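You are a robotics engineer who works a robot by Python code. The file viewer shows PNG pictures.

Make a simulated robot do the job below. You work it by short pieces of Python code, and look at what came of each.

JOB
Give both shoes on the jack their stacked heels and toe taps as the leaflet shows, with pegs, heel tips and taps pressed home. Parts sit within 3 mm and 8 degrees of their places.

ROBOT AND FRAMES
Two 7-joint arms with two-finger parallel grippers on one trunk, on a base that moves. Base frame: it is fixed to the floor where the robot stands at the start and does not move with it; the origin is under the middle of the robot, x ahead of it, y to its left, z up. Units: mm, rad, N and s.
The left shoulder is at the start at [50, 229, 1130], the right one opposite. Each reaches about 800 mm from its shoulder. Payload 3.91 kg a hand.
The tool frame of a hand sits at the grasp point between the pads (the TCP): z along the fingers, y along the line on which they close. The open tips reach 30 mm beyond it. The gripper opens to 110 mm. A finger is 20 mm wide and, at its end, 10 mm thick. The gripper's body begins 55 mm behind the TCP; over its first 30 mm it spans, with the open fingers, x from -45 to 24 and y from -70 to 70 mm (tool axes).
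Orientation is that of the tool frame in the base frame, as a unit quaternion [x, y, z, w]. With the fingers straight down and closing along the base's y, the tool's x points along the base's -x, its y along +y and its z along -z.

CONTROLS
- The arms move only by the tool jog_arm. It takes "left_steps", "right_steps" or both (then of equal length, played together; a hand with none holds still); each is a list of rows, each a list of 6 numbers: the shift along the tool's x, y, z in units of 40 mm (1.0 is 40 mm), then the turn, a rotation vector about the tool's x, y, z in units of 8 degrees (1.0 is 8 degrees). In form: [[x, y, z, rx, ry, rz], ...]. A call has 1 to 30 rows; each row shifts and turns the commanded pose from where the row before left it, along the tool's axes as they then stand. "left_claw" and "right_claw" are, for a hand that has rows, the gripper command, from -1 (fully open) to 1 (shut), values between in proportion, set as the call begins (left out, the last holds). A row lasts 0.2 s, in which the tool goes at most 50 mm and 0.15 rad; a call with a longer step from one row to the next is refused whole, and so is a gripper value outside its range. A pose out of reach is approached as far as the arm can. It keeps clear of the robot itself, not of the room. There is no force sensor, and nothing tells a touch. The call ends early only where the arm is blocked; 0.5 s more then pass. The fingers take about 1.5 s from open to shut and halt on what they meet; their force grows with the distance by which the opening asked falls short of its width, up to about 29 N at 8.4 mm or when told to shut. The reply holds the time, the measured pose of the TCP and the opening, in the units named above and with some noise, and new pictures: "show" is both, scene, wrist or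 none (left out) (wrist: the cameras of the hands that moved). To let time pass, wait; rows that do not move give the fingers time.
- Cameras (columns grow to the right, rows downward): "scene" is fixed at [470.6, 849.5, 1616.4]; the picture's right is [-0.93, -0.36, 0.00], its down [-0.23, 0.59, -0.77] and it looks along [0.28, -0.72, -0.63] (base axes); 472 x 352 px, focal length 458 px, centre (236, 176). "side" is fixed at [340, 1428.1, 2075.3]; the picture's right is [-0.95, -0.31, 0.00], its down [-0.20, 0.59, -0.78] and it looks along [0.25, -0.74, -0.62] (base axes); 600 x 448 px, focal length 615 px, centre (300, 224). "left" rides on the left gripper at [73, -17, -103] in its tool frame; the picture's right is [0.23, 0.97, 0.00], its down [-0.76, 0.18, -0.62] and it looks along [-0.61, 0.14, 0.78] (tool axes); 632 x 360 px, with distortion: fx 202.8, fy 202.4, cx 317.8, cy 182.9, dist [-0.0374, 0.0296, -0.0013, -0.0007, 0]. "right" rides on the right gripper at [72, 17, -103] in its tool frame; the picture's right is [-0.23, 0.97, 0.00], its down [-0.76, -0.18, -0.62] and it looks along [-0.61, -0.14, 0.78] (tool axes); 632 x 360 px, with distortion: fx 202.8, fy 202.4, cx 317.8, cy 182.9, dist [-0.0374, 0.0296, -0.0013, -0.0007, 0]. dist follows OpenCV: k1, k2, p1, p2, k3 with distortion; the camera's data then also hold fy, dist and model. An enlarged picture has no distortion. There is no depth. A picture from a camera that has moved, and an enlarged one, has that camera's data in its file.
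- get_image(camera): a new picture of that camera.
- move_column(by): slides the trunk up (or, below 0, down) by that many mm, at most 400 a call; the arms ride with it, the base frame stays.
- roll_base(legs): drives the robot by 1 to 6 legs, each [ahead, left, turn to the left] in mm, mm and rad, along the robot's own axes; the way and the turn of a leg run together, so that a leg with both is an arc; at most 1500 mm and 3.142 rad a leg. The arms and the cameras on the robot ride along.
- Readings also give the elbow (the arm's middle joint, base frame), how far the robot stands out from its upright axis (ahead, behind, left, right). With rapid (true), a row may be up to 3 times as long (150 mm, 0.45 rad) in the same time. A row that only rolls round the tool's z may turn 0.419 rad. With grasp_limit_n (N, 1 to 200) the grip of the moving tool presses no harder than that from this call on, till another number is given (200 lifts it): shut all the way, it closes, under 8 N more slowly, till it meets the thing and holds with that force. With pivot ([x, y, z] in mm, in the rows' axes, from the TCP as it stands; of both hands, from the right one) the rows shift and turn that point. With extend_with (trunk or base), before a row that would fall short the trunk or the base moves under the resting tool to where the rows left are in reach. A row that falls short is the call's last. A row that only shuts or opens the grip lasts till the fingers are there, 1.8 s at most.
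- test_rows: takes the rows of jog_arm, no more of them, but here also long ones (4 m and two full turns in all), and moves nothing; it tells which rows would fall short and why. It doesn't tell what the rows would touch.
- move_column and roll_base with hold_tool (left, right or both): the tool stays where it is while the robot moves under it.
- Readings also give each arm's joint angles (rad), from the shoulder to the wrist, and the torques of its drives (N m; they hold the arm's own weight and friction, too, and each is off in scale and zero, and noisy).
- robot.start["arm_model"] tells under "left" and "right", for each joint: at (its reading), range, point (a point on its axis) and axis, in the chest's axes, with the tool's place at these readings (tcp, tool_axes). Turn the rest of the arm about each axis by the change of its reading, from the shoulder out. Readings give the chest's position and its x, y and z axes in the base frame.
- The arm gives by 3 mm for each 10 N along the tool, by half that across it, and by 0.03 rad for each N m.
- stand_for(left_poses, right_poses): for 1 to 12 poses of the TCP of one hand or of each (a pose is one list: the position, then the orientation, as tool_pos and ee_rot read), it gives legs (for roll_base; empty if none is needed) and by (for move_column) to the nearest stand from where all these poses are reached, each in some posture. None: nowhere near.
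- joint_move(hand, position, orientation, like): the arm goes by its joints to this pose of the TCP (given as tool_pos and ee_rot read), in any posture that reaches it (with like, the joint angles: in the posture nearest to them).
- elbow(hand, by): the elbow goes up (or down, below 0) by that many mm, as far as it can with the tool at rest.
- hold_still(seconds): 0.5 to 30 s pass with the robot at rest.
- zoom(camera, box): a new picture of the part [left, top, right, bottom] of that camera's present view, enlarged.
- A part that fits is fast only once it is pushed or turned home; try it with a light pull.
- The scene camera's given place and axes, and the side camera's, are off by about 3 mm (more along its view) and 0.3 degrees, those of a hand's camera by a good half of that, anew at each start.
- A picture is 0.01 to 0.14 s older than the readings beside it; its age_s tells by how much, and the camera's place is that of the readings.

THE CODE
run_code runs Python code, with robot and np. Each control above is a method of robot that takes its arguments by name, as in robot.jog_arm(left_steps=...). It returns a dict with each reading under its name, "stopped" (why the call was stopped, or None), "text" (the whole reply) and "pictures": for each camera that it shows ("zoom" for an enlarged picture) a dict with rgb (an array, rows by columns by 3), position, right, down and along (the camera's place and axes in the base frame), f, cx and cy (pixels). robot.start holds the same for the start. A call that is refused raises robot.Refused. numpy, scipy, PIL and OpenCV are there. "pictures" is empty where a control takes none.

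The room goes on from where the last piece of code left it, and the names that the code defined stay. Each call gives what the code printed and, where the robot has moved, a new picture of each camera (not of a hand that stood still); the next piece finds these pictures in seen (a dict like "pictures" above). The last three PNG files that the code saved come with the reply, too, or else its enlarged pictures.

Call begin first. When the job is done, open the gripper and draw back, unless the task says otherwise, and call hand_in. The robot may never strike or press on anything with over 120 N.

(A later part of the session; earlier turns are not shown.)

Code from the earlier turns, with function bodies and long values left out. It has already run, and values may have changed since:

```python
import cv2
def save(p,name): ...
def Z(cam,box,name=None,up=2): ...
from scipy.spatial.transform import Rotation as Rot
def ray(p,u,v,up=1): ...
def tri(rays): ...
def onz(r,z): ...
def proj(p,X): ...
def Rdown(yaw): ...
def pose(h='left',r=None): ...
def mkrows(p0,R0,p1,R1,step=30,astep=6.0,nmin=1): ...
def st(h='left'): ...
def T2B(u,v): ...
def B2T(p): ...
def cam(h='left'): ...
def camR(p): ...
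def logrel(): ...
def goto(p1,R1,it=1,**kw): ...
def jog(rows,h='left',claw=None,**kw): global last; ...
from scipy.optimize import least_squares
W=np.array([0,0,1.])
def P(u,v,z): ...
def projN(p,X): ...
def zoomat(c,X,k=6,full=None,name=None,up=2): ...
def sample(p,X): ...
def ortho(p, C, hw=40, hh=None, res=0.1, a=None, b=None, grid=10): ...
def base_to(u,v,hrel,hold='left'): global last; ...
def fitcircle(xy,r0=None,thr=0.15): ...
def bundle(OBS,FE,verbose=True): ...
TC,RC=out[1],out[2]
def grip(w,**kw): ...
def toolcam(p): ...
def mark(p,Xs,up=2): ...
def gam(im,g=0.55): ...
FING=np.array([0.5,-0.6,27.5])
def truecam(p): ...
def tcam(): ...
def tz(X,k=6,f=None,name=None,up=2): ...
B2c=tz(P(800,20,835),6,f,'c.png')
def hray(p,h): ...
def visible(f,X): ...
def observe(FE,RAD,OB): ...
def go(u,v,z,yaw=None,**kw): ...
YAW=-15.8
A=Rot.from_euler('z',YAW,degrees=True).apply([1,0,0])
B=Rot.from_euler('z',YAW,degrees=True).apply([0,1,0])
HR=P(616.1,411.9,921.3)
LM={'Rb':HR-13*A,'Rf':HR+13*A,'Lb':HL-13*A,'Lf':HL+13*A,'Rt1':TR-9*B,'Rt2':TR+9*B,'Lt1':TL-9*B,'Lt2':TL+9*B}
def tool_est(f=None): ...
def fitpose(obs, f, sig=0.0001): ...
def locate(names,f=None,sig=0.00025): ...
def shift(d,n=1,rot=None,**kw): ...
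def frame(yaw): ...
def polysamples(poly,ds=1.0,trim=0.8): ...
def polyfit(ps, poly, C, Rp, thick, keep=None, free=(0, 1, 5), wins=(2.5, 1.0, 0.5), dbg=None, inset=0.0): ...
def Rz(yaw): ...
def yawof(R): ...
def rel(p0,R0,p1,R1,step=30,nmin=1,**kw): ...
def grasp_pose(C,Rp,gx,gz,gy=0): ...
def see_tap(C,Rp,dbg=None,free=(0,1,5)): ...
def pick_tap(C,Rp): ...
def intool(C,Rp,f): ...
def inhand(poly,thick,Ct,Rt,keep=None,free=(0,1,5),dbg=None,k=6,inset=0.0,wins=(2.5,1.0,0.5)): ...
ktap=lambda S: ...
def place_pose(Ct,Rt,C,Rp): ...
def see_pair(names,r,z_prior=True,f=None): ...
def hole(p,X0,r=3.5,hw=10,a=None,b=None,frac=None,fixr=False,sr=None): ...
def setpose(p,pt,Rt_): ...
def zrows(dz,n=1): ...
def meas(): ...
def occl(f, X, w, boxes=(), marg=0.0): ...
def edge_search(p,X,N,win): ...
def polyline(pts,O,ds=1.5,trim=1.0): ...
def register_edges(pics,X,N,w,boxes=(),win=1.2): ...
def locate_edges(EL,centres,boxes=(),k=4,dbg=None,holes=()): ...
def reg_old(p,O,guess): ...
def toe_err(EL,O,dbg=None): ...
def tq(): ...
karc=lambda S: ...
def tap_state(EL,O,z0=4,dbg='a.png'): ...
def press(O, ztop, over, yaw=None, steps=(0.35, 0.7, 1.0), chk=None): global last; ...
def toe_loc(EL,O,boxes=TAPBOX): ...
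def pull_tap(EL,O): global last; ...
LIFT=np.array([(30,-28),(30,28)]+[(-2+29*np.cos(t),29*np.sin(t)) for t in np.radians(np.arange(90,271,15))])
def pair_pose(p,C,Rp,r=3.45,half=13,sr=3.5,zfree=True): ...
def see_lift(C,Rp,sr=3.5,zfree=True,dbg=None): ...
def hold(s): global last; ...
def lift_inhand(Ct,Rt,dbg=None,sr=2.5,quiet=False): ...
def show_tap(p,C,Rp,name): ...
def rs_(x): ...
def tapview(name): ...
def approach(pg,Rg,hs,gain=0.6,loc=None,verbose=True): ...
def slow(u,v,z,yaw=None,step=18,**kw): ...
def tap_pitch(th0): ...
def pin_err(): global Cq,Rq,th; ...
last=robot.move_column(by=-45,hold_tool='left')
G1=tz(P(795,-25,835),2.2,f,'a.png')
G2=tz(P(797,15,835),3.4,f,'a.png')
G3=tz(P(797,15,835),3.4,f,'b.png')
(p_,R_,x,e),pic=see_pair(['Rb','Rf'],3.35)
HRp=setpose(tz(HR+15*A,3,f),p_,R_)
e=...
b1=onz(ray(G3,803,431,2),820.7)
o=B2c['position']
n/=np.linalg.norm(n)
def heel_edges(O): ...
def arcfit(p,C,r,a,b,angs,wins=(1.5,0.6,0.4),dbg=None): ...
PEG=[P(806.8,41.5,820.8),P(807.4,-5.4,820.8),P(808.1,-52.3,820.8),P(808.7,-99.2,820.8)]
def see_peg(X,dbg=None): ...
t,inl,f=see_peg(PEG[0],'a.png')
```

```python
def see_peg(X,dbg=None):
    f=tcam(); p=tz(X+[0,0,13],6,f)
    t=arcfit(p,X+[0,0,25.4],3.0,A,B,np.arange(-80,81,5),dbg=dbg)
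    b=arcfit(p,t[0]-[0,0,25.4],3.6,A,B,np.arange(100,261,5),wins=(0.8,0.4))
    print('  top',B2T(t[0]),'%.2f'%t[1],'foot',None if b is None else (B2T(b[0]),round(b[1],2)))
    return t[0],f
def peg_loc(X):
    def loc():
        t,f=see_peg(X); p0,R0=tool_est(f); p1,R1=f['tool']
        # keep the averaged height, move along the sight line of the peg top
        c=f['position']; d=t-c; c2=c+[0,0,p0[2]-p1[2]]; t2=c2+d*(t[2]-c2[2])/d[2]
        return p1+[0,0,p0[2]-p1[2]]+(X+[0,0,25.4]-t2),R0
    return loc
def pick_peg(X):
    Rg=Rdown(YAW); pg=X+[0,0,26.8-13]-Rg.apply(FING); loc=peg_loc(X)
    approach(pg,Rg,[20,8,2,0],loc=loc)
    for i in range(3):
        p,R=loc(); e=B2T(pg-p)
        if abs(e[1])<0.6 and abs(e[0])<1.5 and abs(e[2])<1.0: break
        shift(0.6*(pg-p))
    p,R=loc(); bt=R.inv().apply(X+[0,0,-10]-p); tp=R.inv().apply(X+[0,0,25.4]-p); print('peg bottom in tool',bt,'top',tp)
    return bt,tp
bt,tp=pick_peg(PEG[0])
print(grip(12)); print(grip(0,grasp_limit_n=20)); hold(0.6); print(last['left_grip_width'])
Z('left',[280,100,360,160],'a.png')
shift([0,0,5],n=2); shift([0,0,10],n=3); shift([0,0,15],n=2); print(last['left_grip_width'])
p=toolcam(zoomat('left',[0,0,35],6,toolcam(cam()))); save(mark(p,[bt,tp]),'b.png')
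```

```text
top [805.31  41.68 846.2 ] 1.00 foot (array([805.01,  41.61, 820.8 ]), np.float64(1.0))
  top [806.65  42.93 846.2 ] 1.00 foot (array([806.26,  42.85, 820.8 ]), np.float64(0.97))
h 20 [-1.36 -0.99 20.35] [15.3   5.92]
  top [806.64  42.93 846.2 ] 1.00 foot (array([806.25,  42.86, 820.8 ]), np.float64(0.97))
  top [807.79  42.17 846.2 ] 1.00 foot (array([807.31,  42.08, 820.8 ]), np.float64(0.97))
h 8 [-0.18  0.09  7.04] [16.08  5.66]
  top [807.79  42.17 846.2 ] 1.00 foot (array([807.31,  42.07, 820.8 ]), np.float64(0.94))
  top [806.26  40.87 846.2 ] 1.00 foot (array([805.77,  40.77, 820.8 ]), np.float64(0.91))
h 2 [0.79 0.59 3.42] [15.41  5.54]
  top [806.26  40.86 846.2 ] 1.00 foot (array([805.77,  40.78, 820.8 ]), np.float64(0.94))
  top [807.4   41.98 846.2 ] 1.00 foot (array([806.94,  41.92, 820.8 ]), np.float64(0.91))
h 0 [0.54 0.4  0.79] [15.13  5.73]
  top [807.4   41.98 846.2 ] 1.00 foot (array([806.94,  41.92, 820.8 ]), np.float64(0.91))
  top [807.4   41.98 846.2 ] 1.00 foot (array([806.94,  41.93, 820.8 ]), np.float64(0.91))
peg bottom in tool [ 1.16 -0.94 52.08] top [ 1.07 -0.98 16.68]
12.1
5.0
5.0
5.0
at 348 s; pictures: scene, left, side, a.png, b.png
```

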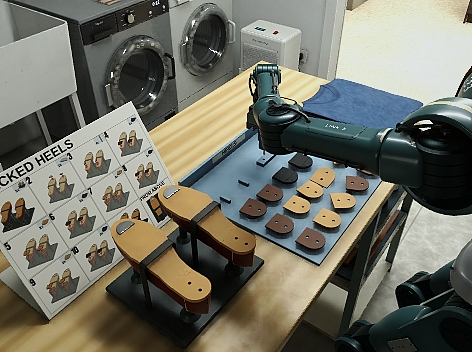

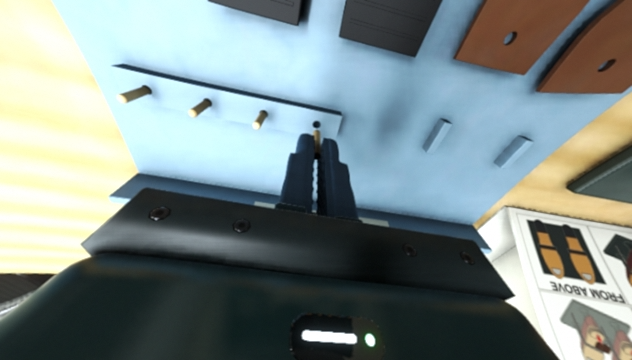

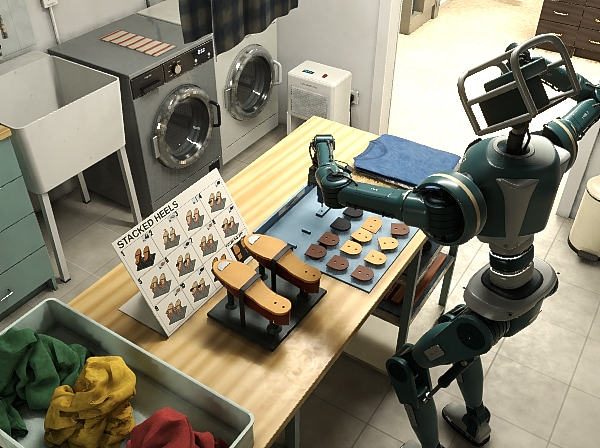

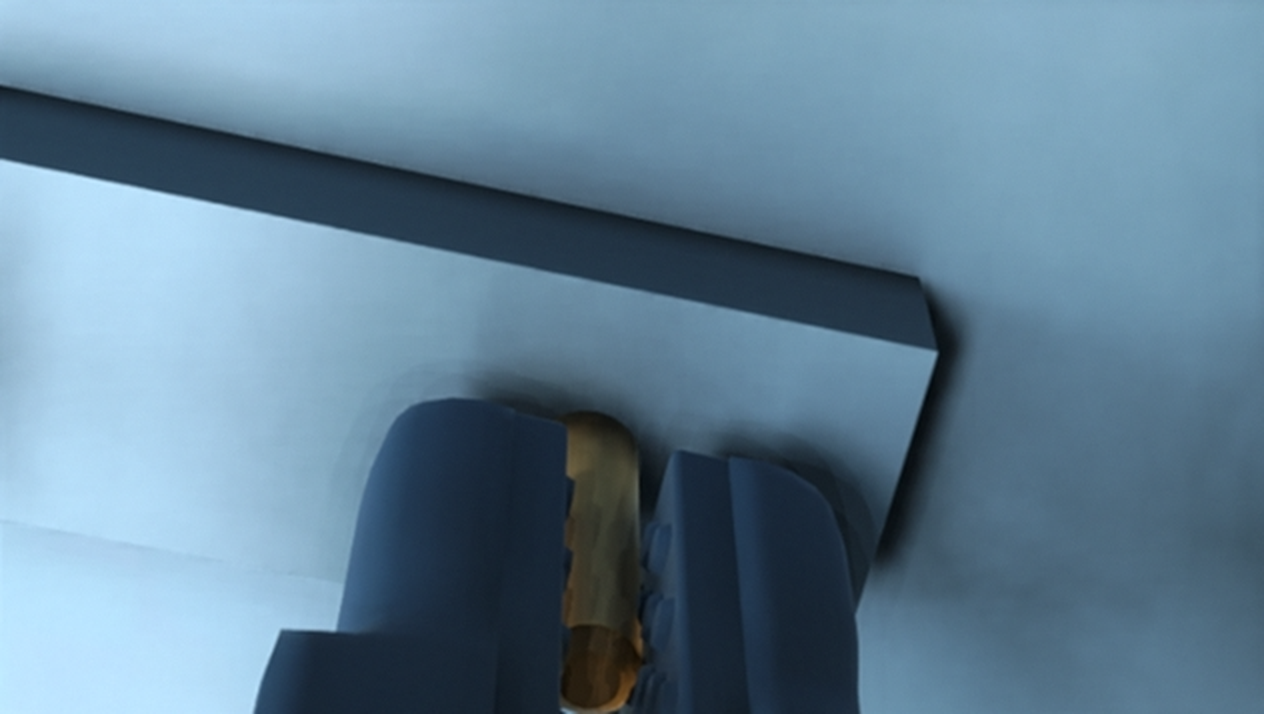

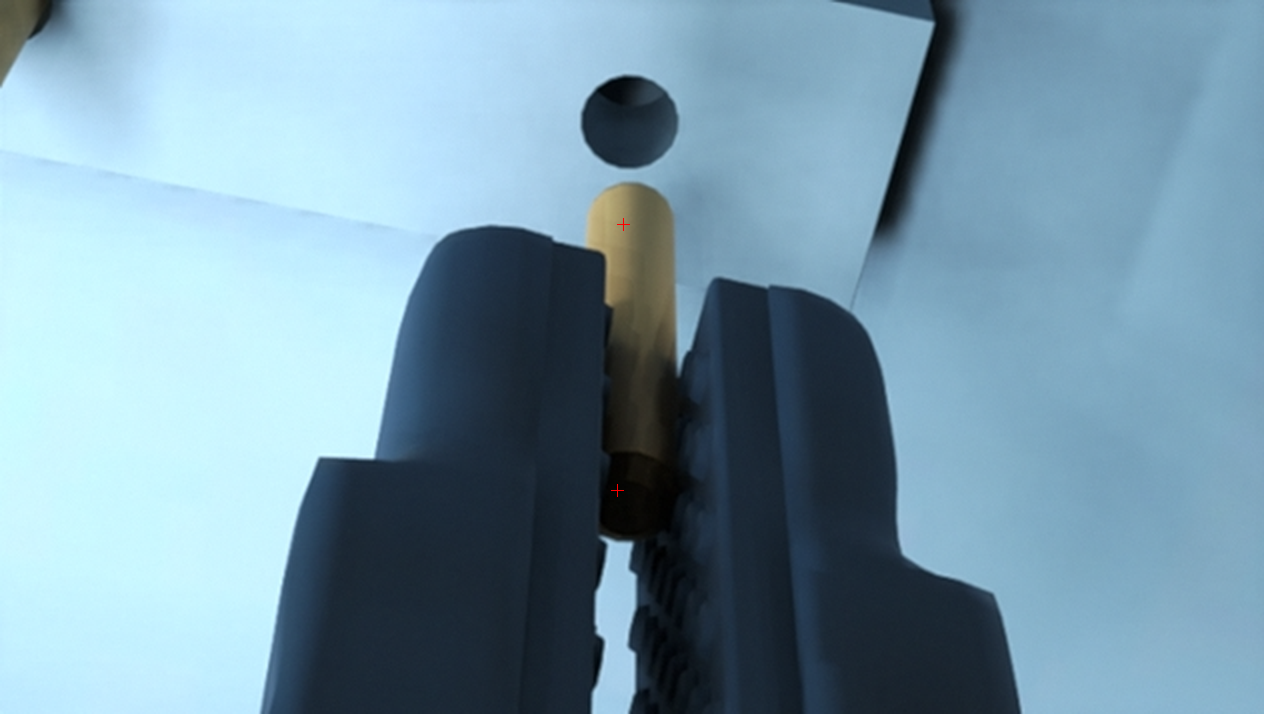

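```python
def peg_inhand(bt,dbg=None):
    p=toolcam(zoomat('left',[0,0,40],6,toolcam(cam())))
    r=arcfit(p,bt,3.0,np.array([-1.,0,0]),np.array([0,1.,0]),np.arange(105,256,5),wins=(1.0,0.5,0.3),dbg=dbg)
    print('peg end',r[0],'%.2f'%r[1],'w',last['left_grip_width']); return r[0]
bt=peg_inhand(np.array([1.5,-0.6,51.1]))
def side_edges(O,dz=0):
    S=polysamples(LIFT,1.5,1.2); k=(np.abs(S[:,3])>0.9)
    S=S[k]; return O+S[:,:1]*A+S[:,1:2]*B+[0,0,dz], S[:,2:3]*A+S[:,3:4]*B
def locate2(holes,EL,centre,boxes=(),k=4,dbg=None,extra=()):
    # holes: list of (X,r); EL: edge points and normals; all in one zoomed picture around centre
    f=tcam(); p0,R0=tool_est(f); w=last['left_grip_width']; pic=tz(centre,k,f); x=np.zeros(6); X,N=EL
    obs=list(extra)
    for Xh,r in holes:
        ph=setpose(tz(Xh,6,f),p0,R0); h=hole(ph,Xh,r,fixr=True,sr=2.5)
        if h and h['inl']>0.45: obs.append((Xh,h['n']))
    for it,win in enumerate((None,1.2,0.6)):
        R=Rot.from_rotvec(x[3:])*R0; q=setpose(pic,p0+x[:3],R)
        if win is None:
            if not obs: win=2.0
        if win is None or len(X)==0: ok=np.zeros(len(X),bool); Q=X
        else:
            Q,ok=edge_search(q,X,N,win); ok&=~occl(q,X,w,boxes,1.5)&(np.einsum('ij,ij->i',N,q['position']-X)<0)
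        dd=(R*RC).inv().apply(Q[ok]-q['position']) if ok.any() else None
        def res(x):
            R=Rot.from_rotvec(x[3:])*R0; c=p0+x[:3]+R.apply(TC); e=[]
            for Xh,n in obs: v=(R*RC).inv().apply(Xh-c); e+=list((v[:2]/v[2]-n)/0.0003)
            if dd is not None:
                d=(R*RC).apply(dd); Y=c+d*((X[ok,2]-c[2])/d[:,2])[:,None]; ee=((Y-X[ok])*N[ok]).sum(1)
                e+=list(np.sign(ee)*np.sqrt(np.log1p((ee/0.15)**2))*0.5)
            return np.r_[e,x[:3]/0.6,x[3:]/0.0007]
        s=least_squares(res,x,x_scale=[1,1,1,.003,.003,.003]); x=s.x
    R=Rot.from_rotvec(x[3:])*R0
    if dbg:
        q=setpose(pic,p0+x[:3],R); im=mark(q,[o[0] for o in obs])
        for Y in X[ok]: cv2.circle(im,tuple(int(round(a)) for a in projN(q,Y)*2-0.5),2,(255,0,0),-1)
        save(im,dbg)
    return p0+x[:3],R,(len(obs),int(ok.sum()),np.round(x[:3],2))
def peg_err(O,target,hl,dbg=None):
    p,R,info=locate2([(LM[n],3.35) for n in hl],side_edges(O),O,dbg=dbg)
    d=p+R.apply(bt+[0,0,1.4])-LM[target]; print('peg end rel',np.array([d@A,d@B,d[2]]),'tilt',np.degrees((R*Rdown(YAW).inv()).as_rotvec())[:2],info,tq()[[0,2]]); return d,R
slow(806,42,1045,step=25); slow(629,412,1045,step=25); assert last['left_grip_width']>4
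pg=LM['Rf']-Rdown(YAW).apply(bt+[0,0,1.4]); rel(*tool_est(),pg+[0,0,22],Rdown(YAW),step=15)
d,R=peg_err(HR,'Rf',['Rb','Rf'],'a.png'); bt=peg_inhand(bt)
shift([-0.8*d[0],-0.8*d[1],6-d[2]],n=3,rot=0.6*(Rdown(YAW)*R.inv()).as_rotvec()); d,R=peg_err(HR,'Rf',['Rb'],'b.png')
```

```text
peg end [ 1.79 -0.63 51.1 ] 1.00 w 5.0
peg end rel [-1.31 -1.19 23.92] tilt [-0.09  0.27] (2, 47, array([0.4 , 0.33, 0.68])) [4.14 6.49]
peg end [ 1.78 -0.62 51.1 ] 1.00 w 5.0
peg end rel [ 0.38 -0.45  6.37] tilt [ 0.16 -0.09] (1, 47, array([-0.67,  0.96,  0.44])) [4.37 6.48]
at 356 s; pictures: scene, left, side, a.png, b.png
```

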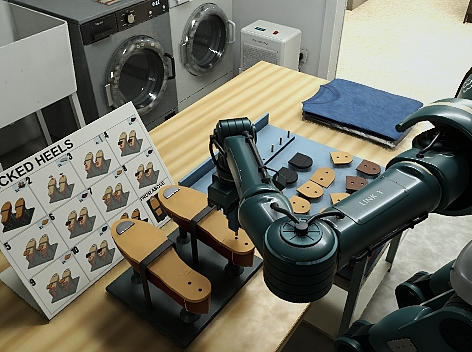

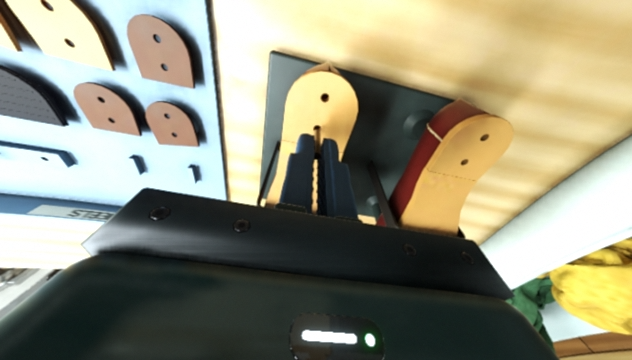

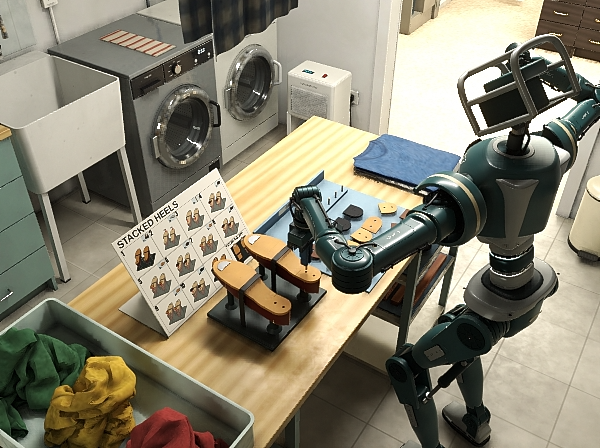

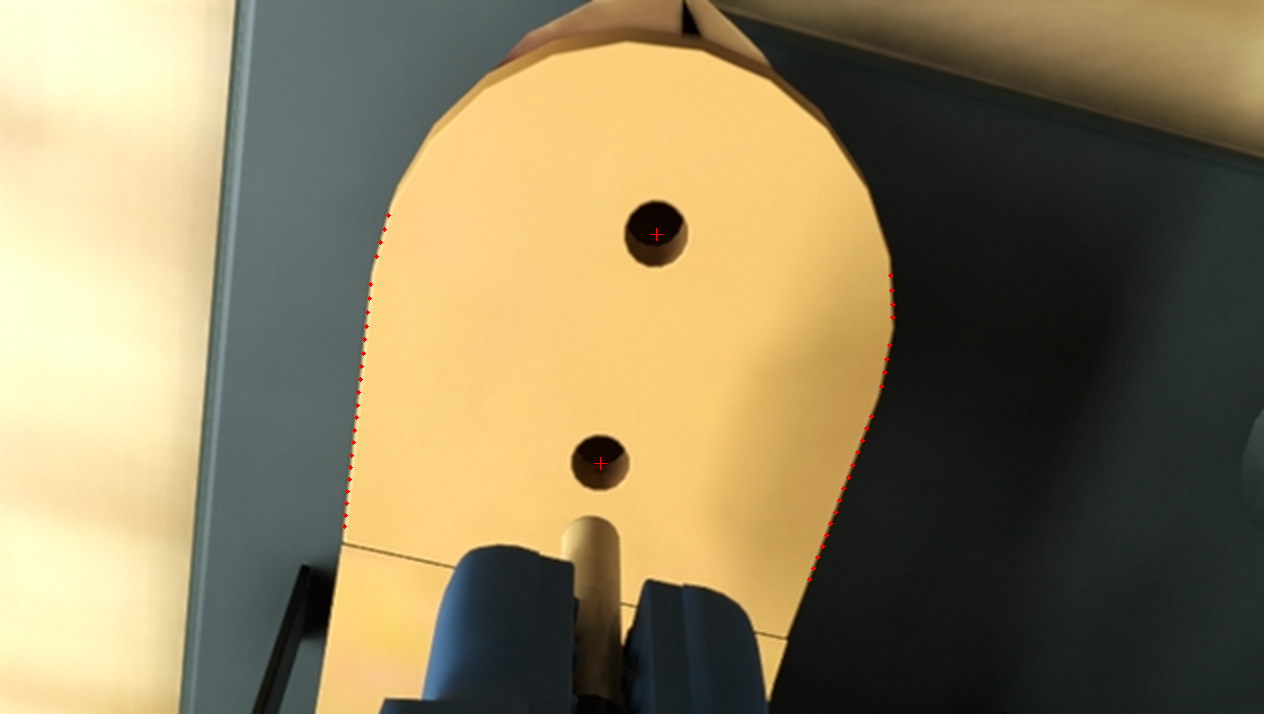

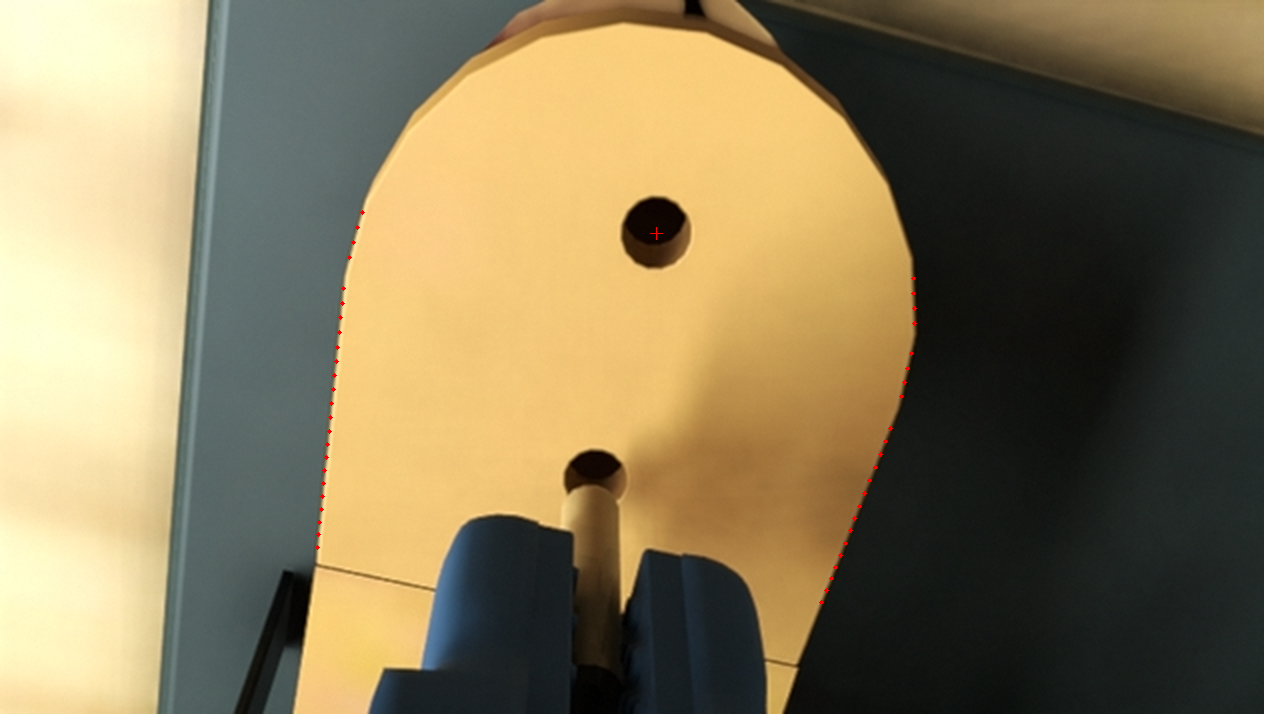

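```python
def insert_peg(O,target,hl):
    global bt
    d,R=peg_err(O,target,hl)
    shift([-0.6*d[0],-0.6*d[1],1.5-d[2]],n=2); d,R=peg_err(O,target,hl)
    for i in range(4):
        if np.hypot(d[0],d[1])<0.55: break
        shift([-0.6*d[0],-0.6*d[1],0]); d,R=peg_err(O,target,hl)
    zc=d[2]
    for zt in [-2,-4.5,-7]:
        shift([-0.4*d[0],-0.4*d[1],zt-zc] if zt<-3 else [0,0,zt-zc],n=2); zc=zt; d,R=peg_err(O,target,hl,'a.png')
        if d[2]-zt>1.6: print('BLOCKED'); return False
    return True
ok=insert_peg(HR,'Rf',['Rb'])
if ok:
    for dz in [-2,-2]:
        shift([0,0,dz],n=2); d,R=peg_err(HR,'Rf',['Rb'],'a.png')
```

```text
peg end rel [ 0.38 -0.45  6.37] tilt [ 0.16 -0.09] (1, 47, array([-0.67,  0.96,  0.43])) [4.37 6.48]
peg end rel [ 0.49 -0.38  1.19] tilt [ 0.19 -0.08] (1, 46, array([-0.21, -0.16,  0.47])) [4.49 6.61]
peg end rel [-0.23 -0.3   1.24] tilt [ 0.12 -0.21] (1, 45, array([0.06, 0.46, 0.5 ])) [4.21 6.49]
peg end rel [ 0.19 -0.25 -1.81] tilt [ 0.04 -0.23] (1, 45, array([-0.78,  0.09,  0.81])) [4.17 6.49]
peg end rel [-0.01  0.11 -3.29] tilt [ 0.12 -0.21] (1, 44, array([0.54, 1.03, 0.79])) [3.84 5.96]
peg end rel [ 0.03  0.13 -4.59] tilt [ 0.2  -0.35] (1, 44, array([-0.05, -0.36,  0.95])) [2.79 5.04]
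BLOCKED
at 359 s; pictures: scene, left, side, a.png
```

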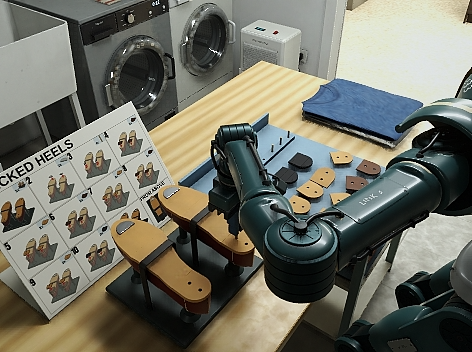

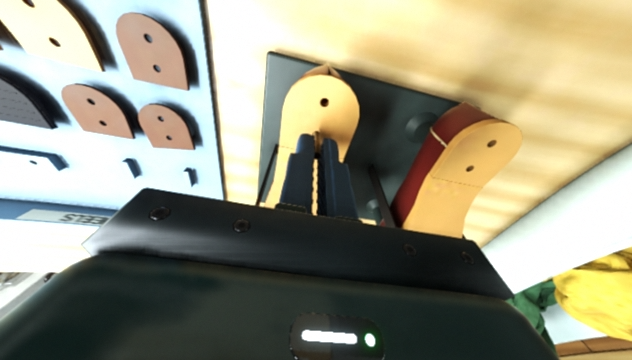

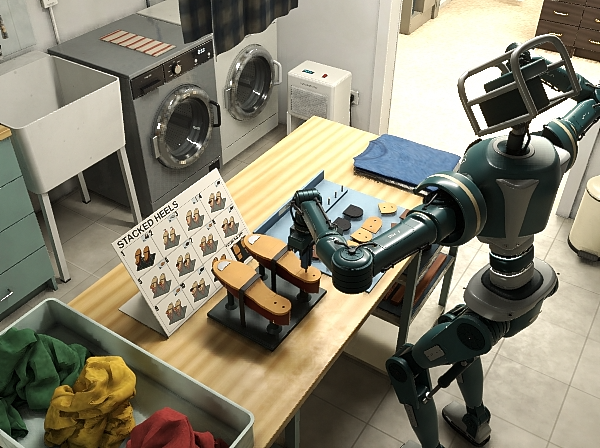

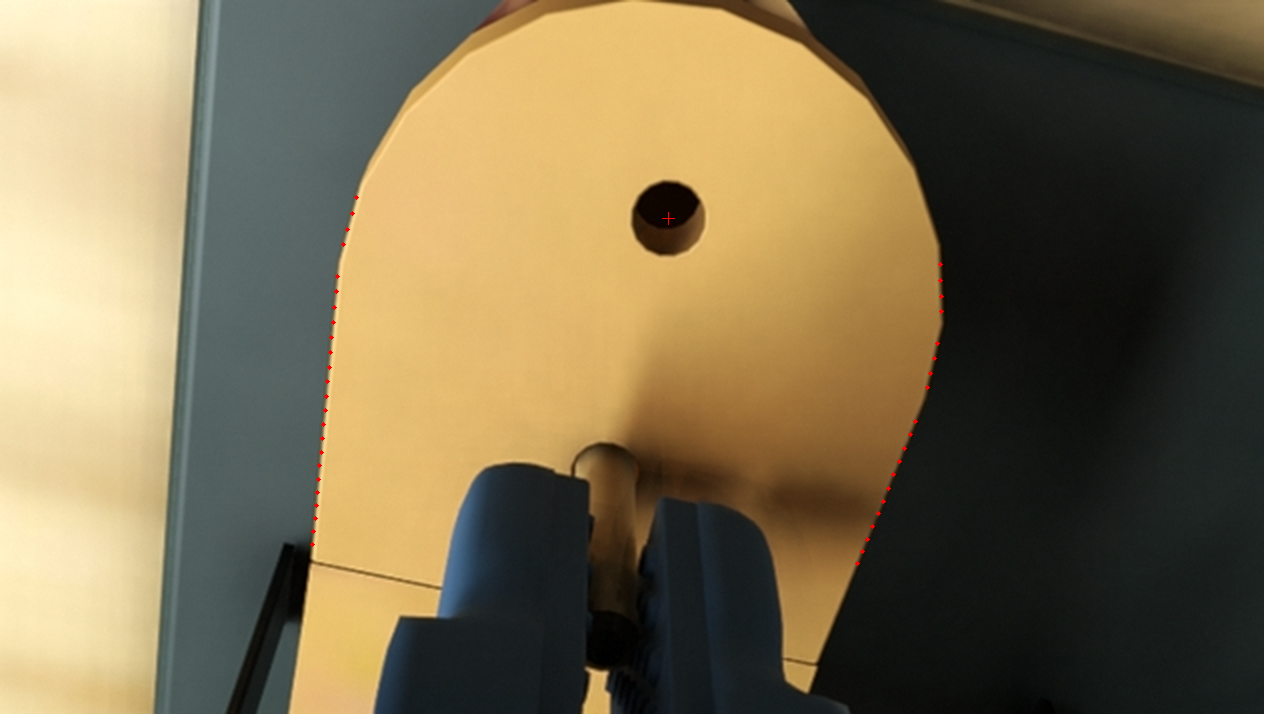

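```python
def peg_top_inhand(tp):
    p=toolcam(zoomat('left',[0,0,30],6,toolcam(cam())))
    r=arcfit(p,tp,3.0,np.array([-1.,0,0]),np.array([0,1.,0]),np.arange(-45,46,4),wins=(1.5,0.5,0.3))
    return None if r is None else (r[0],r[1])
for i in range(5):
    shift([0,0,-2.5],n=2); d,R=peg_err(HR,'Rf',['Rb'],'a.png'); print('   top',peg_top_inhand(np.array([1.7,-0.6,15.9])),last['left_grip_width'])
```

```text
peg end rel [-0.07  0.19 -5.73] tilt [-0.04 -0.35] (1, 43, array([-0.53,  0.5 ,  0.26])) [2.28 4.4 ]
   top (array([ 1.19,  0.08, 15.9 ]), np.float64(0.6956521739130435)) 5.0
peg end rel [-0.12  0.15 -7.97] tilt [ 0.04 -0.34] (1, 42, array([-0.73,  1.07,  0.9 ])) [2.29 4.43]
   top (array([ 0.22,  1.1 , 15.9 ]), np.float64(0.5217391304347826)) 4.8
peg end rel [-0.16  0.1  -9.66] tilt [-0.08 -0.19] (1, 42, array([-0.49,  0.18,  0.3 ])) [1.96 4.24]
   top (array([-0.4 ,  0.84, 15.9 ]), np.float64(0.34782608695652173)) 4.7
peg end rel [  0.24   0.17 -12.32] tilt [ 0.05 -0.25] (1, 41, array([-0.16,  1.24,  0.83])) [2.04 4.08]
   top (array([ 1.94,  0.3 , 15.9 ]), np.float64(0.34782608695652173)) 4.8
peg end rel [  0.35   0.13 -14.25] tilt [ 0.02 -0.32] (1, 41, array([-0.44,  0.07, -0.04])) [1.89 3.99]
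   top (array([ 2.58, -0.63, 15.9 ]), np.float64(0.43478260869565216)) 4.8
at 362 s; pictures: scene, left, side, a.png
```

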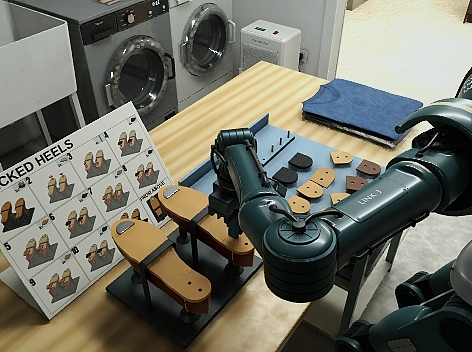

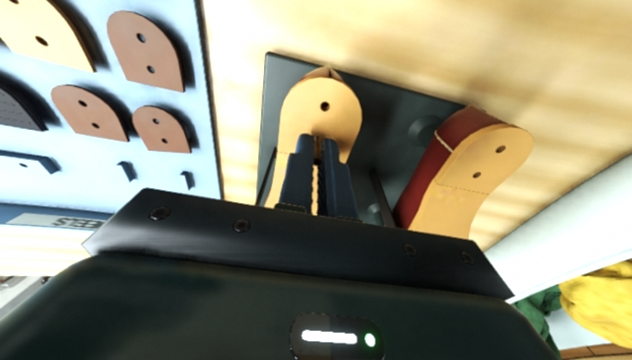

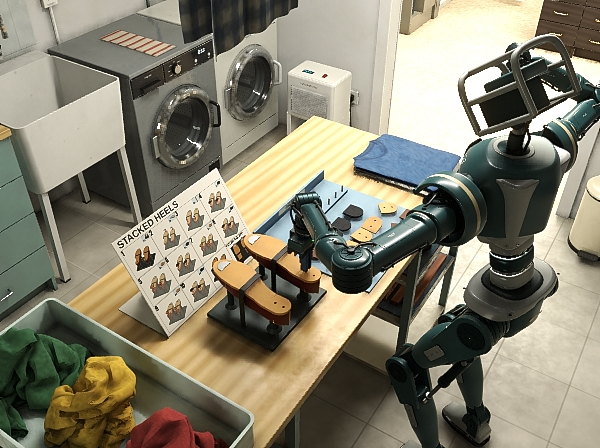

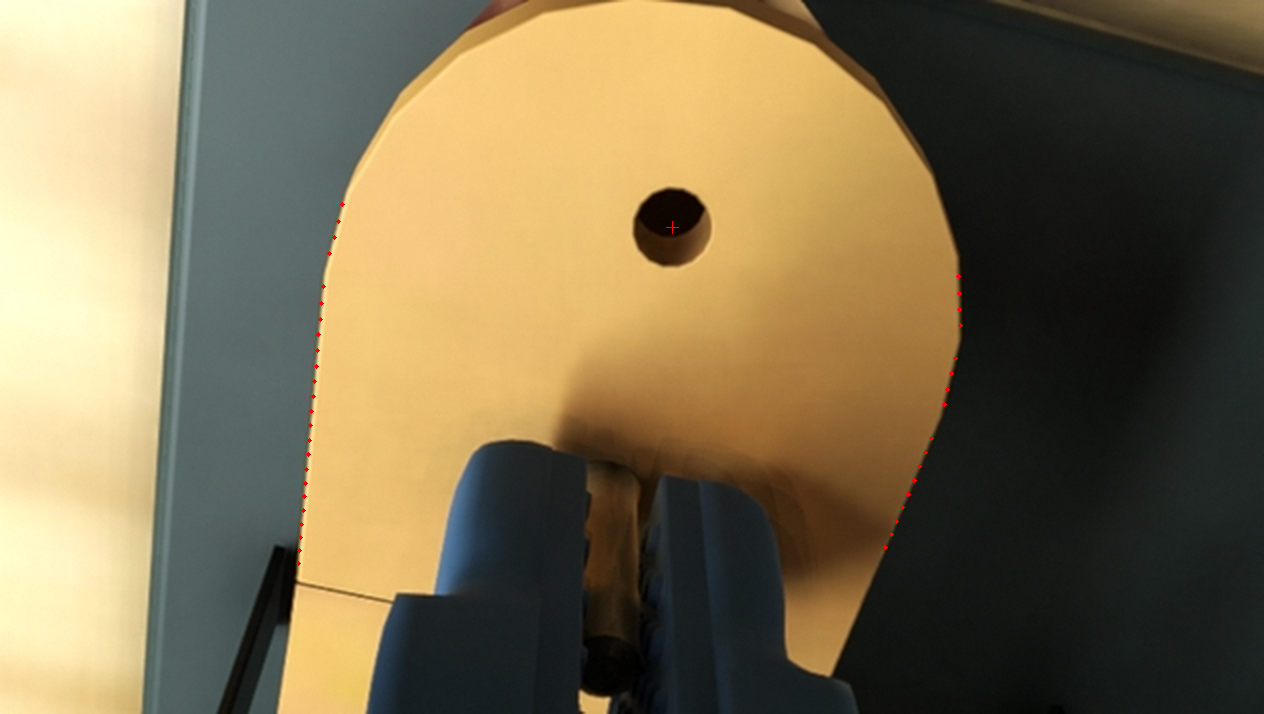

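```python
shift([0,0,4],n=2); print(grip(24)); shift([0,0,24],n=4)
def heel_loc(O,hl): 
    p,R,info=locate2([(LM[n],3.35) for n in hl],side_edges(O),O); return p,R
def peg_height(O,name,hl,h0=31,dbg=None):
    p,R=heel_loc(O,hl); pic=setpose(tz(LM[name]+[0,0,16],6),p,R); best=None
    for hh in (h0,h0-3,h0+3):
        t=arcfit(pic,LM[name]+[0,0,hh],3.0,A,B,np.arange(-80,81,5),wins=(1.2,0.5,0.3))
        if t and (best is None or t[1]>best[1]): best=t
    c=pic['position']; d=best[0]-c; X=c+d*((LM[name]-c)@A)/(d@A)
    if dbg: save(mark(pic,[X,LM[name]]),dbg)
    print(name,'shoulder height %.2f'%(X[2]-O[2]),'side %.2f'%((X-LM[name])@B),'fit %.2f'%best[1]); return X[2]-O[2]
peg_height(HR,'Rf',['Rb'],dbg='a.png')
zoomat('side',LM['Rf']+[0,0,15],6,name='b.png')
```

```text
23.9
Rf shoulder height 30.19 side 0.39 fit 1.00
at 365 s; pictures: scene, left, side, a.png, b.png
```

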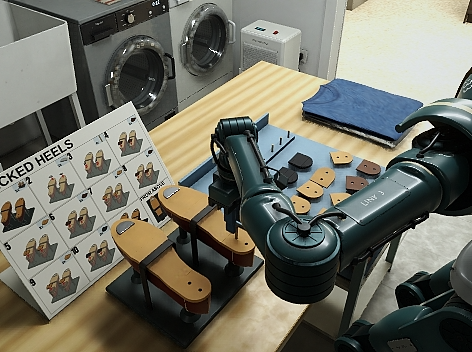

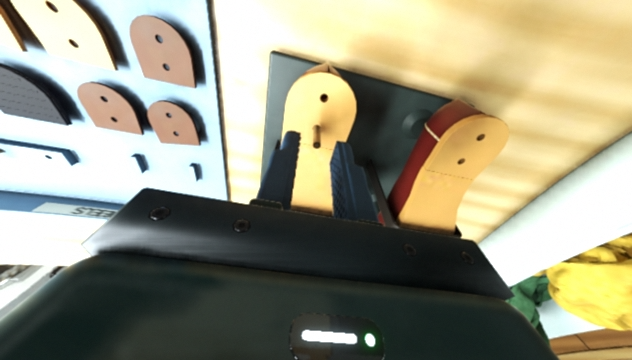

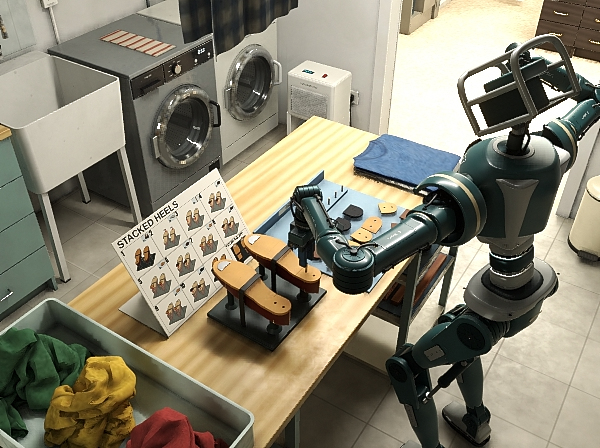

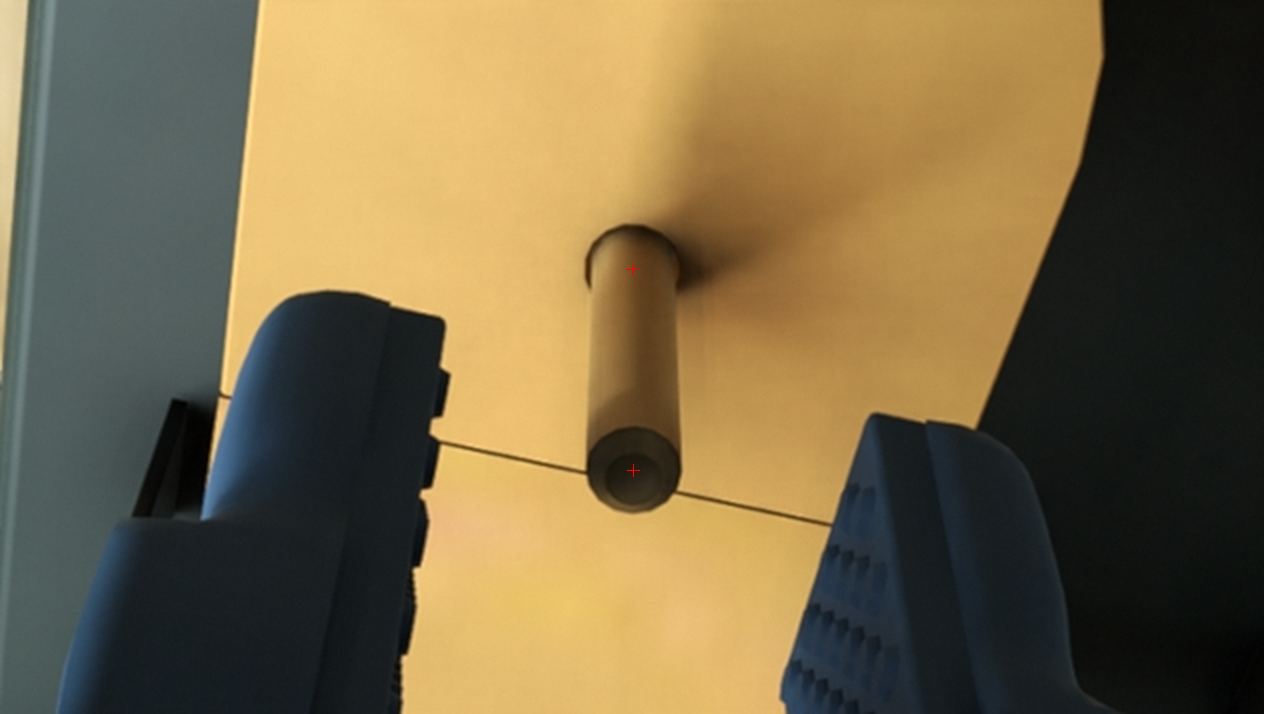

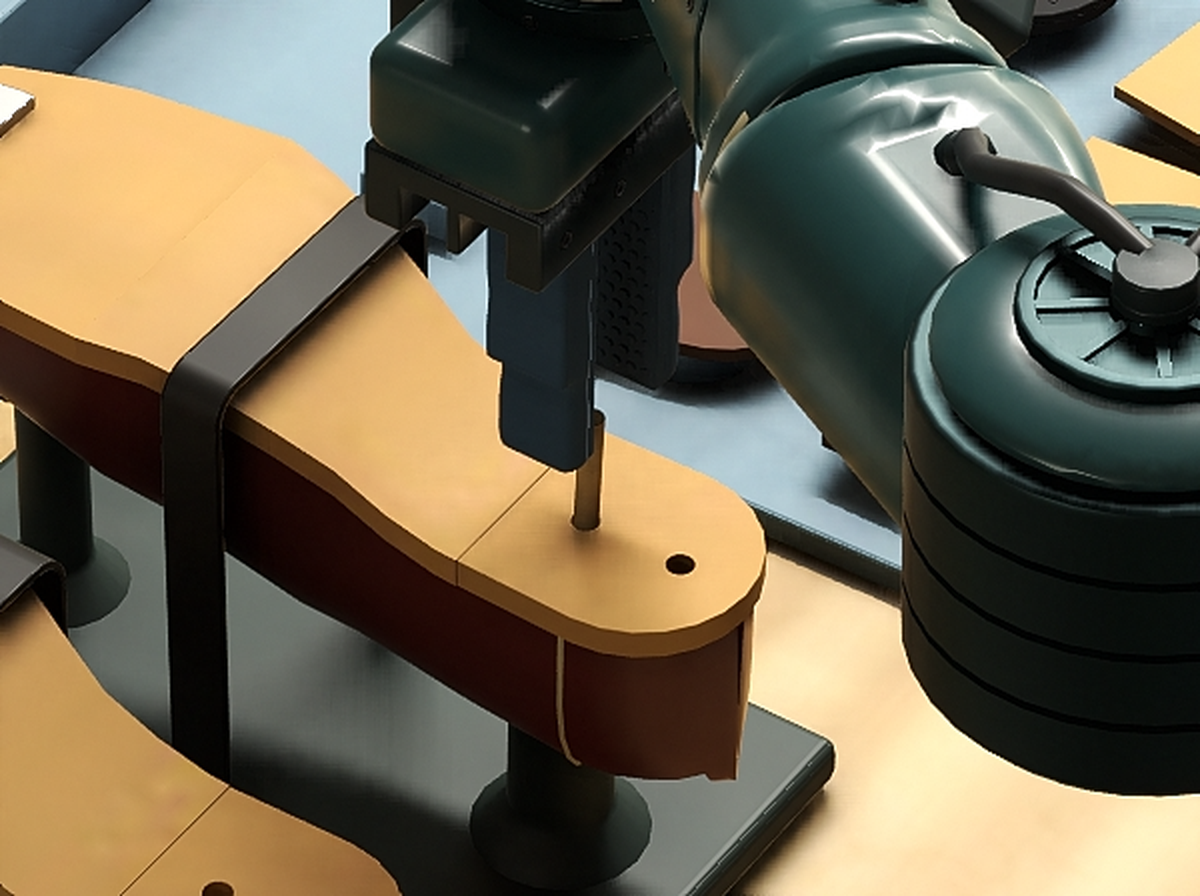

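```python
def press2(X,over,loc,steps,up=22):
    R=Rdown(YAW); pg=np.array(X,float)-R.apply(FING)
    approach(pg,R,[5,2],loc=loc,verbose=False); p,_=loc(); z=p[2]-pg[2]; t0=tq(); print('start',B2T(p-pg))
    for s in steps:
        shift([0,0,-s-z],n=3); z=-s
        p,R_=loc(); print('cmd %.1f'%z,'tip rel',B2T(p-pg),'dq',(tq()-t0)[[0,1,2]],'w',last['left_grip_width'])
    hold(0.7); p,_=loc(); zf=(p+R.apply(FING))[2]; print('held at z %.2f'%zf)
    shift([0,0,over+up],n=5); return zf
print(grip(0,grasp_limit_n=200))
zf=press2(LM['Rf']+[0,0,31.6],14,lambda:heel_loc(HR,['Rb']),[2,5,8,11,14],up=14); print(zf-921.3)
grip(24); peg_height(HR,'Rf',['Rb'],29,dbg='a.png')
```

```text
0.0
start [0.92 0.57 2.26]
cmd -2.0 tip rel [1.16 0.18 1.93] dq [-2.25 -1.2  -2.53] w 0.0
cmd -5.0 tip rel [ 1.28  0.12 -1.7 ] dq [-1.98 -0.63 -2.32] w 0.0
cmd -8.0 tip rel [ 1.15  0.27 -2.06] dq [-3.02 -0.12 -3.22] w 0.0
cmd -11.0 tip rel [ 2.09 -0.64 -2.32] dq [-5.31 -1.14 -5.49] w 0.0
cmd -14.0 tip rel [ 1.88 -1.48 -2.73] dq [-6.51 -1.29 -6.7 ] w 0.0
held at z 950.00
28.698130105919404
Rf shoulder height 26.76 side 0.02 fit 1.00
at 374 s; pictures: scene, left, side, a.png
```

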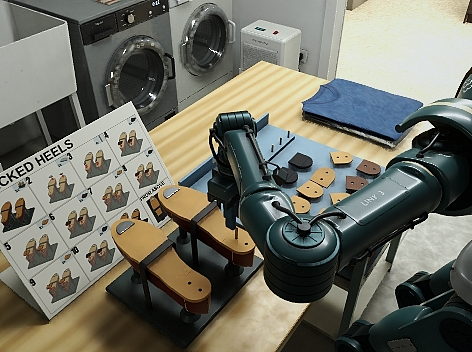

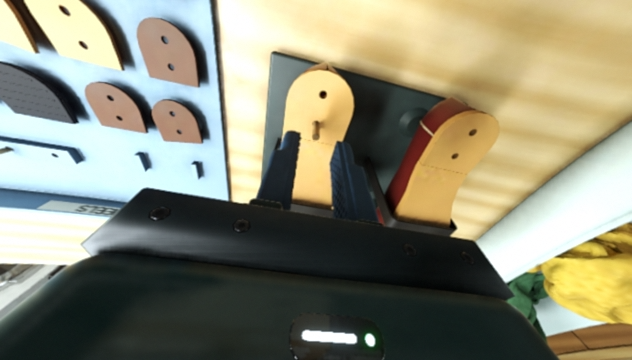

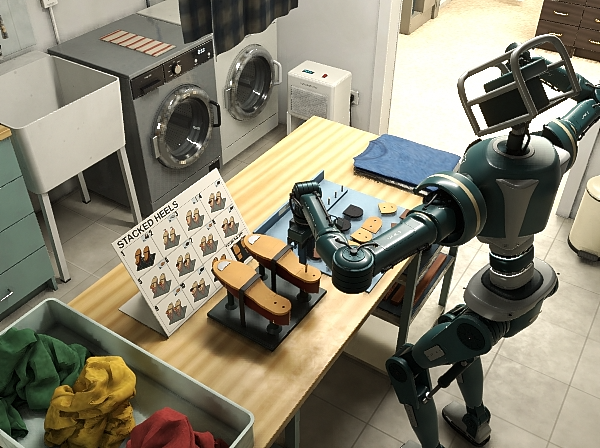

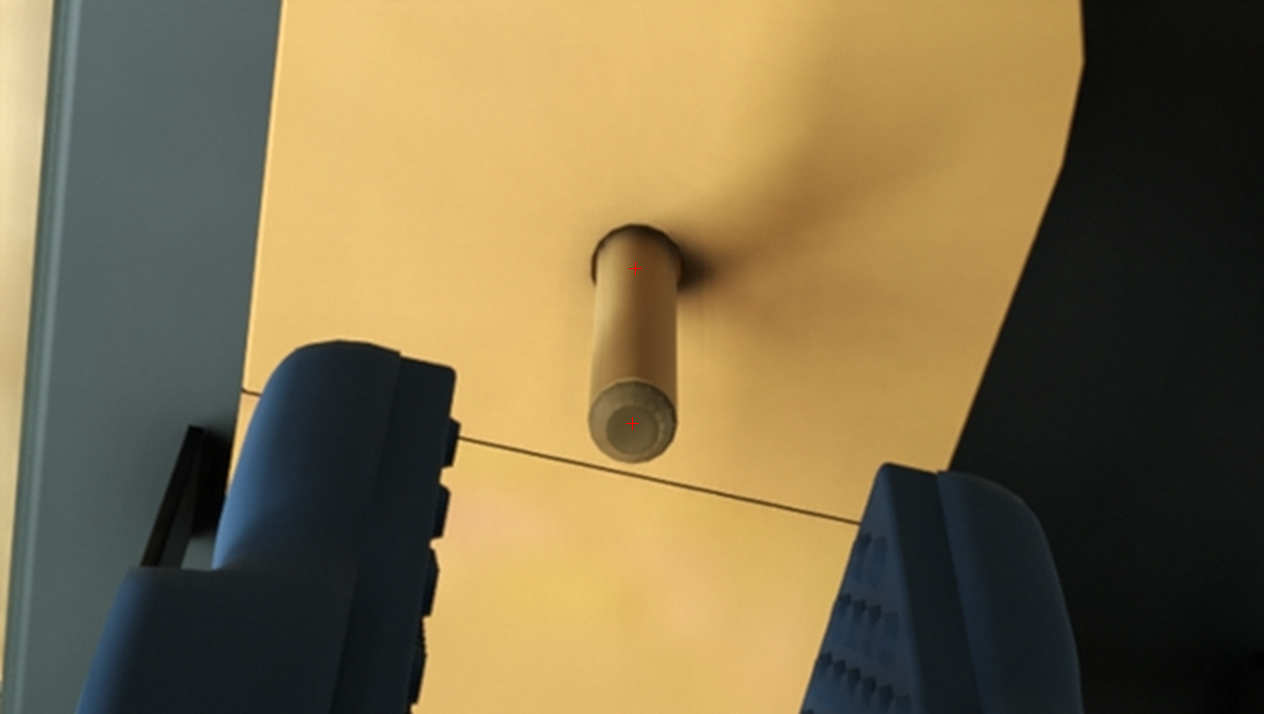

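```python
def rim_obs(X):
    f=tcam(); p0,R0=tool_est(f); p=setpose(tz(X,6,f),p0,R0)
    r=arcfit(p,X,3.35,A,B,np.arange(110,251,4),wins=(1.6,0.5,0.3))
    if r is None or r[1]<0.7: return []
    d=camR(p).inv().apply(r[0]-p['position']); return [(X,d[:2]/d[2])]
def peg_err(O,target,hl,dbg=None,rim=True):
    ex=rim_obs(LM[target]) if rim and not hl else []
    p,R,info=locate2([(LM[n],3.35) for n in hl],side_edges(O),O,dbg=dbg,extra=ex)
    d=p+R.apply(bt+[0,0,1.4])-LM[target]; print('peg end rel',np.array([d@A,d@B,d[2]]),'tilt',np.degrees((R*Rdown(YAW).inv()).as_rotvec())[:2],info,tq()[[0,2]]); return d,R
def see_peg(X,dbg=None):
    f=tcam(); p=tz(X+[0,0,13],6,f)
    t=arcfit(p,X+[0,0,26.2],3.0,A,B,np.arange(-80,81,5),wins=(2.2,0.6,0.4),dbg=dbg)
    assert t and t[1]>0.7, 'peg top not found'
    return t[0],f
def peg_loc(X):
    def loc():
        t,f=see_peg(X); p0,R0=tool_est(f); p1,R1=f['tool']
        c=f['position']; d=t-c; c2=c+[0,0,p0[2]-p1[2]]; t2=c2+d*(t[2]-c2[2])/d[2]
        return p1+[0,0,p0[2]-p1[2]]+(X+[0,0,26.2]-t2),R0
    return loc
def fetch_peg(X):
    global bt
    u,v,_=B2T(X); p=B2T(pose()[0]); go(p[0],p[1],1045); go(u-20,v,1030,claw=1-2*24/110); 
    if not go(u,v,905): raise RuntimeError('reach')
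    Rg=Rdown(YAW); pg=X+[0,0,27.6-13]-Rg.apply(FING); loc=peg_loc(X)
    approach(pg,Rg,[20,8,2,0],loc=loc,verbose=False)
    for i in range(4):
        p,R=loc(); e=B2T(pg-p)
        if abs(e[1])<0.6 and abs(e[0])<1.5 and abs(e[2])<1.0: break
        shift(0.6*(pg-p))
    p,R=loc(); b0=R.inv().apply(X+[0,0,-9]-p); print('peg end expected',b0)
    grip(12); grip(0,grasp_limit_n=22); hold(0.6)
    shift([0,0,5],n=2); shift([0,0,10],n=3); shift([0,0,15],n=2); assert last['left_grip_width']>4
    b0[1]=-0.6; bt=peg_inhand(b0,'b.png')
    slow(u,v,1045,step=25)
def set_peg(O,target,hl):
    global bt
    u,v,_=B2T(LM[target]); slow(u,v,1045,step=25); assert last['left_grip_width']>4
    pg=LM[target]-Rdown(YAW).apply(bt+[0,0,1.4]); rel(*tool_est(),pg+[0,0,22],Rdown(YAW),step=15)
    d,R=peg_err(O,target,hl+[target]); bt=peg_inhand(bt)
    shift([-0.8*d[0],-0.8*d[1],6-d[2]],n=3,rot=0.6*(Rdown(YAW)*R.inv()).as_rotvec()); d,R=peg_err(O,target,hl)
    shift([-0.6*d[0],-0.6*d[1],1.5-d[2]],n=2); d,R=peg_err(O,target,hl)
    for i in range(5):
        if np.hypot(d[0],d[1])<0.6: break
        shift([-0.6*d[0],-0.6*d[1],0]); d,R=peg_err(O,target,hl)
    zc=d[2]
    for zt in [-2,-4.5,-7,-9]:
        shift([0,0,zt-zc],n=2); zc=zt; d,R=peg_err(O,target,hl,'a.png',rim=False)
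        if zt<-4 and d[2]>-1.5: print('BLOCKED'); shift([0,0,6]); return False
    return True
fetch_peg(PEG[1]); print(set_peg(HR,'Rb',[]))
```

```text
peg end expected [ 0.83 -0.58 50.98]
peg end [ 1.17 -0.65 50.98] 1.00 w 4.7
peg end rel [-0.96  2.8  23.31] tilt [-0.24 -0.1 ] (1, 28, array([0.28, 0.26, 0.44])) [3.85 6.6 ]
peg end [ 1.14 -0.64 50.98] 1.00 w 4.7
peg end rel [-0.49  0.12  6.43] tilt [-0.29 -0.1 ] (1, 30, array([-0.89,  0.06,  0.29])) [3.28 6.2 ]
peg end rel [ 0.67 -0.13  1.46] tilt [-0.32 -0.06] (1, 29, array([-0.1 ,  0.45,  0.13])) [3.52 6.31]
peg end rel [ 0.25 -0.1   1.  ] tilt [-0.33 -0.16] (1, 29, array([-0.61,  0.12,  0.38])) [3.22 6.34]
peg end rel [ 1.59 -0.28 -2.84] tilt [-0.29 -0.13] (0, 24, array([-0.07,  0.43, -0.14])) [3.16 6.03]
peg end rel [ 0.27  0.02 -3.43] tilt [-0.24 -0.09] (0, 28, array([-0.06,  0.12,  0.08])) [2.97 5.73]
peg end rel [ 0.51  0.13 -4.53] tilt [-0.17 -0.32] (0, 28, array([-0.37,  0.24,  0.18])) [1.58 4.93]
peg end rel [ 0.81  0.14 -5.86] tilt [ 0.07 -0.16] (0, 28, array([-0.38,  0.03,  0.14])) [1.54 4.79]
True
at 400 s; pictures: scene, left, side, b.png, a.png
```

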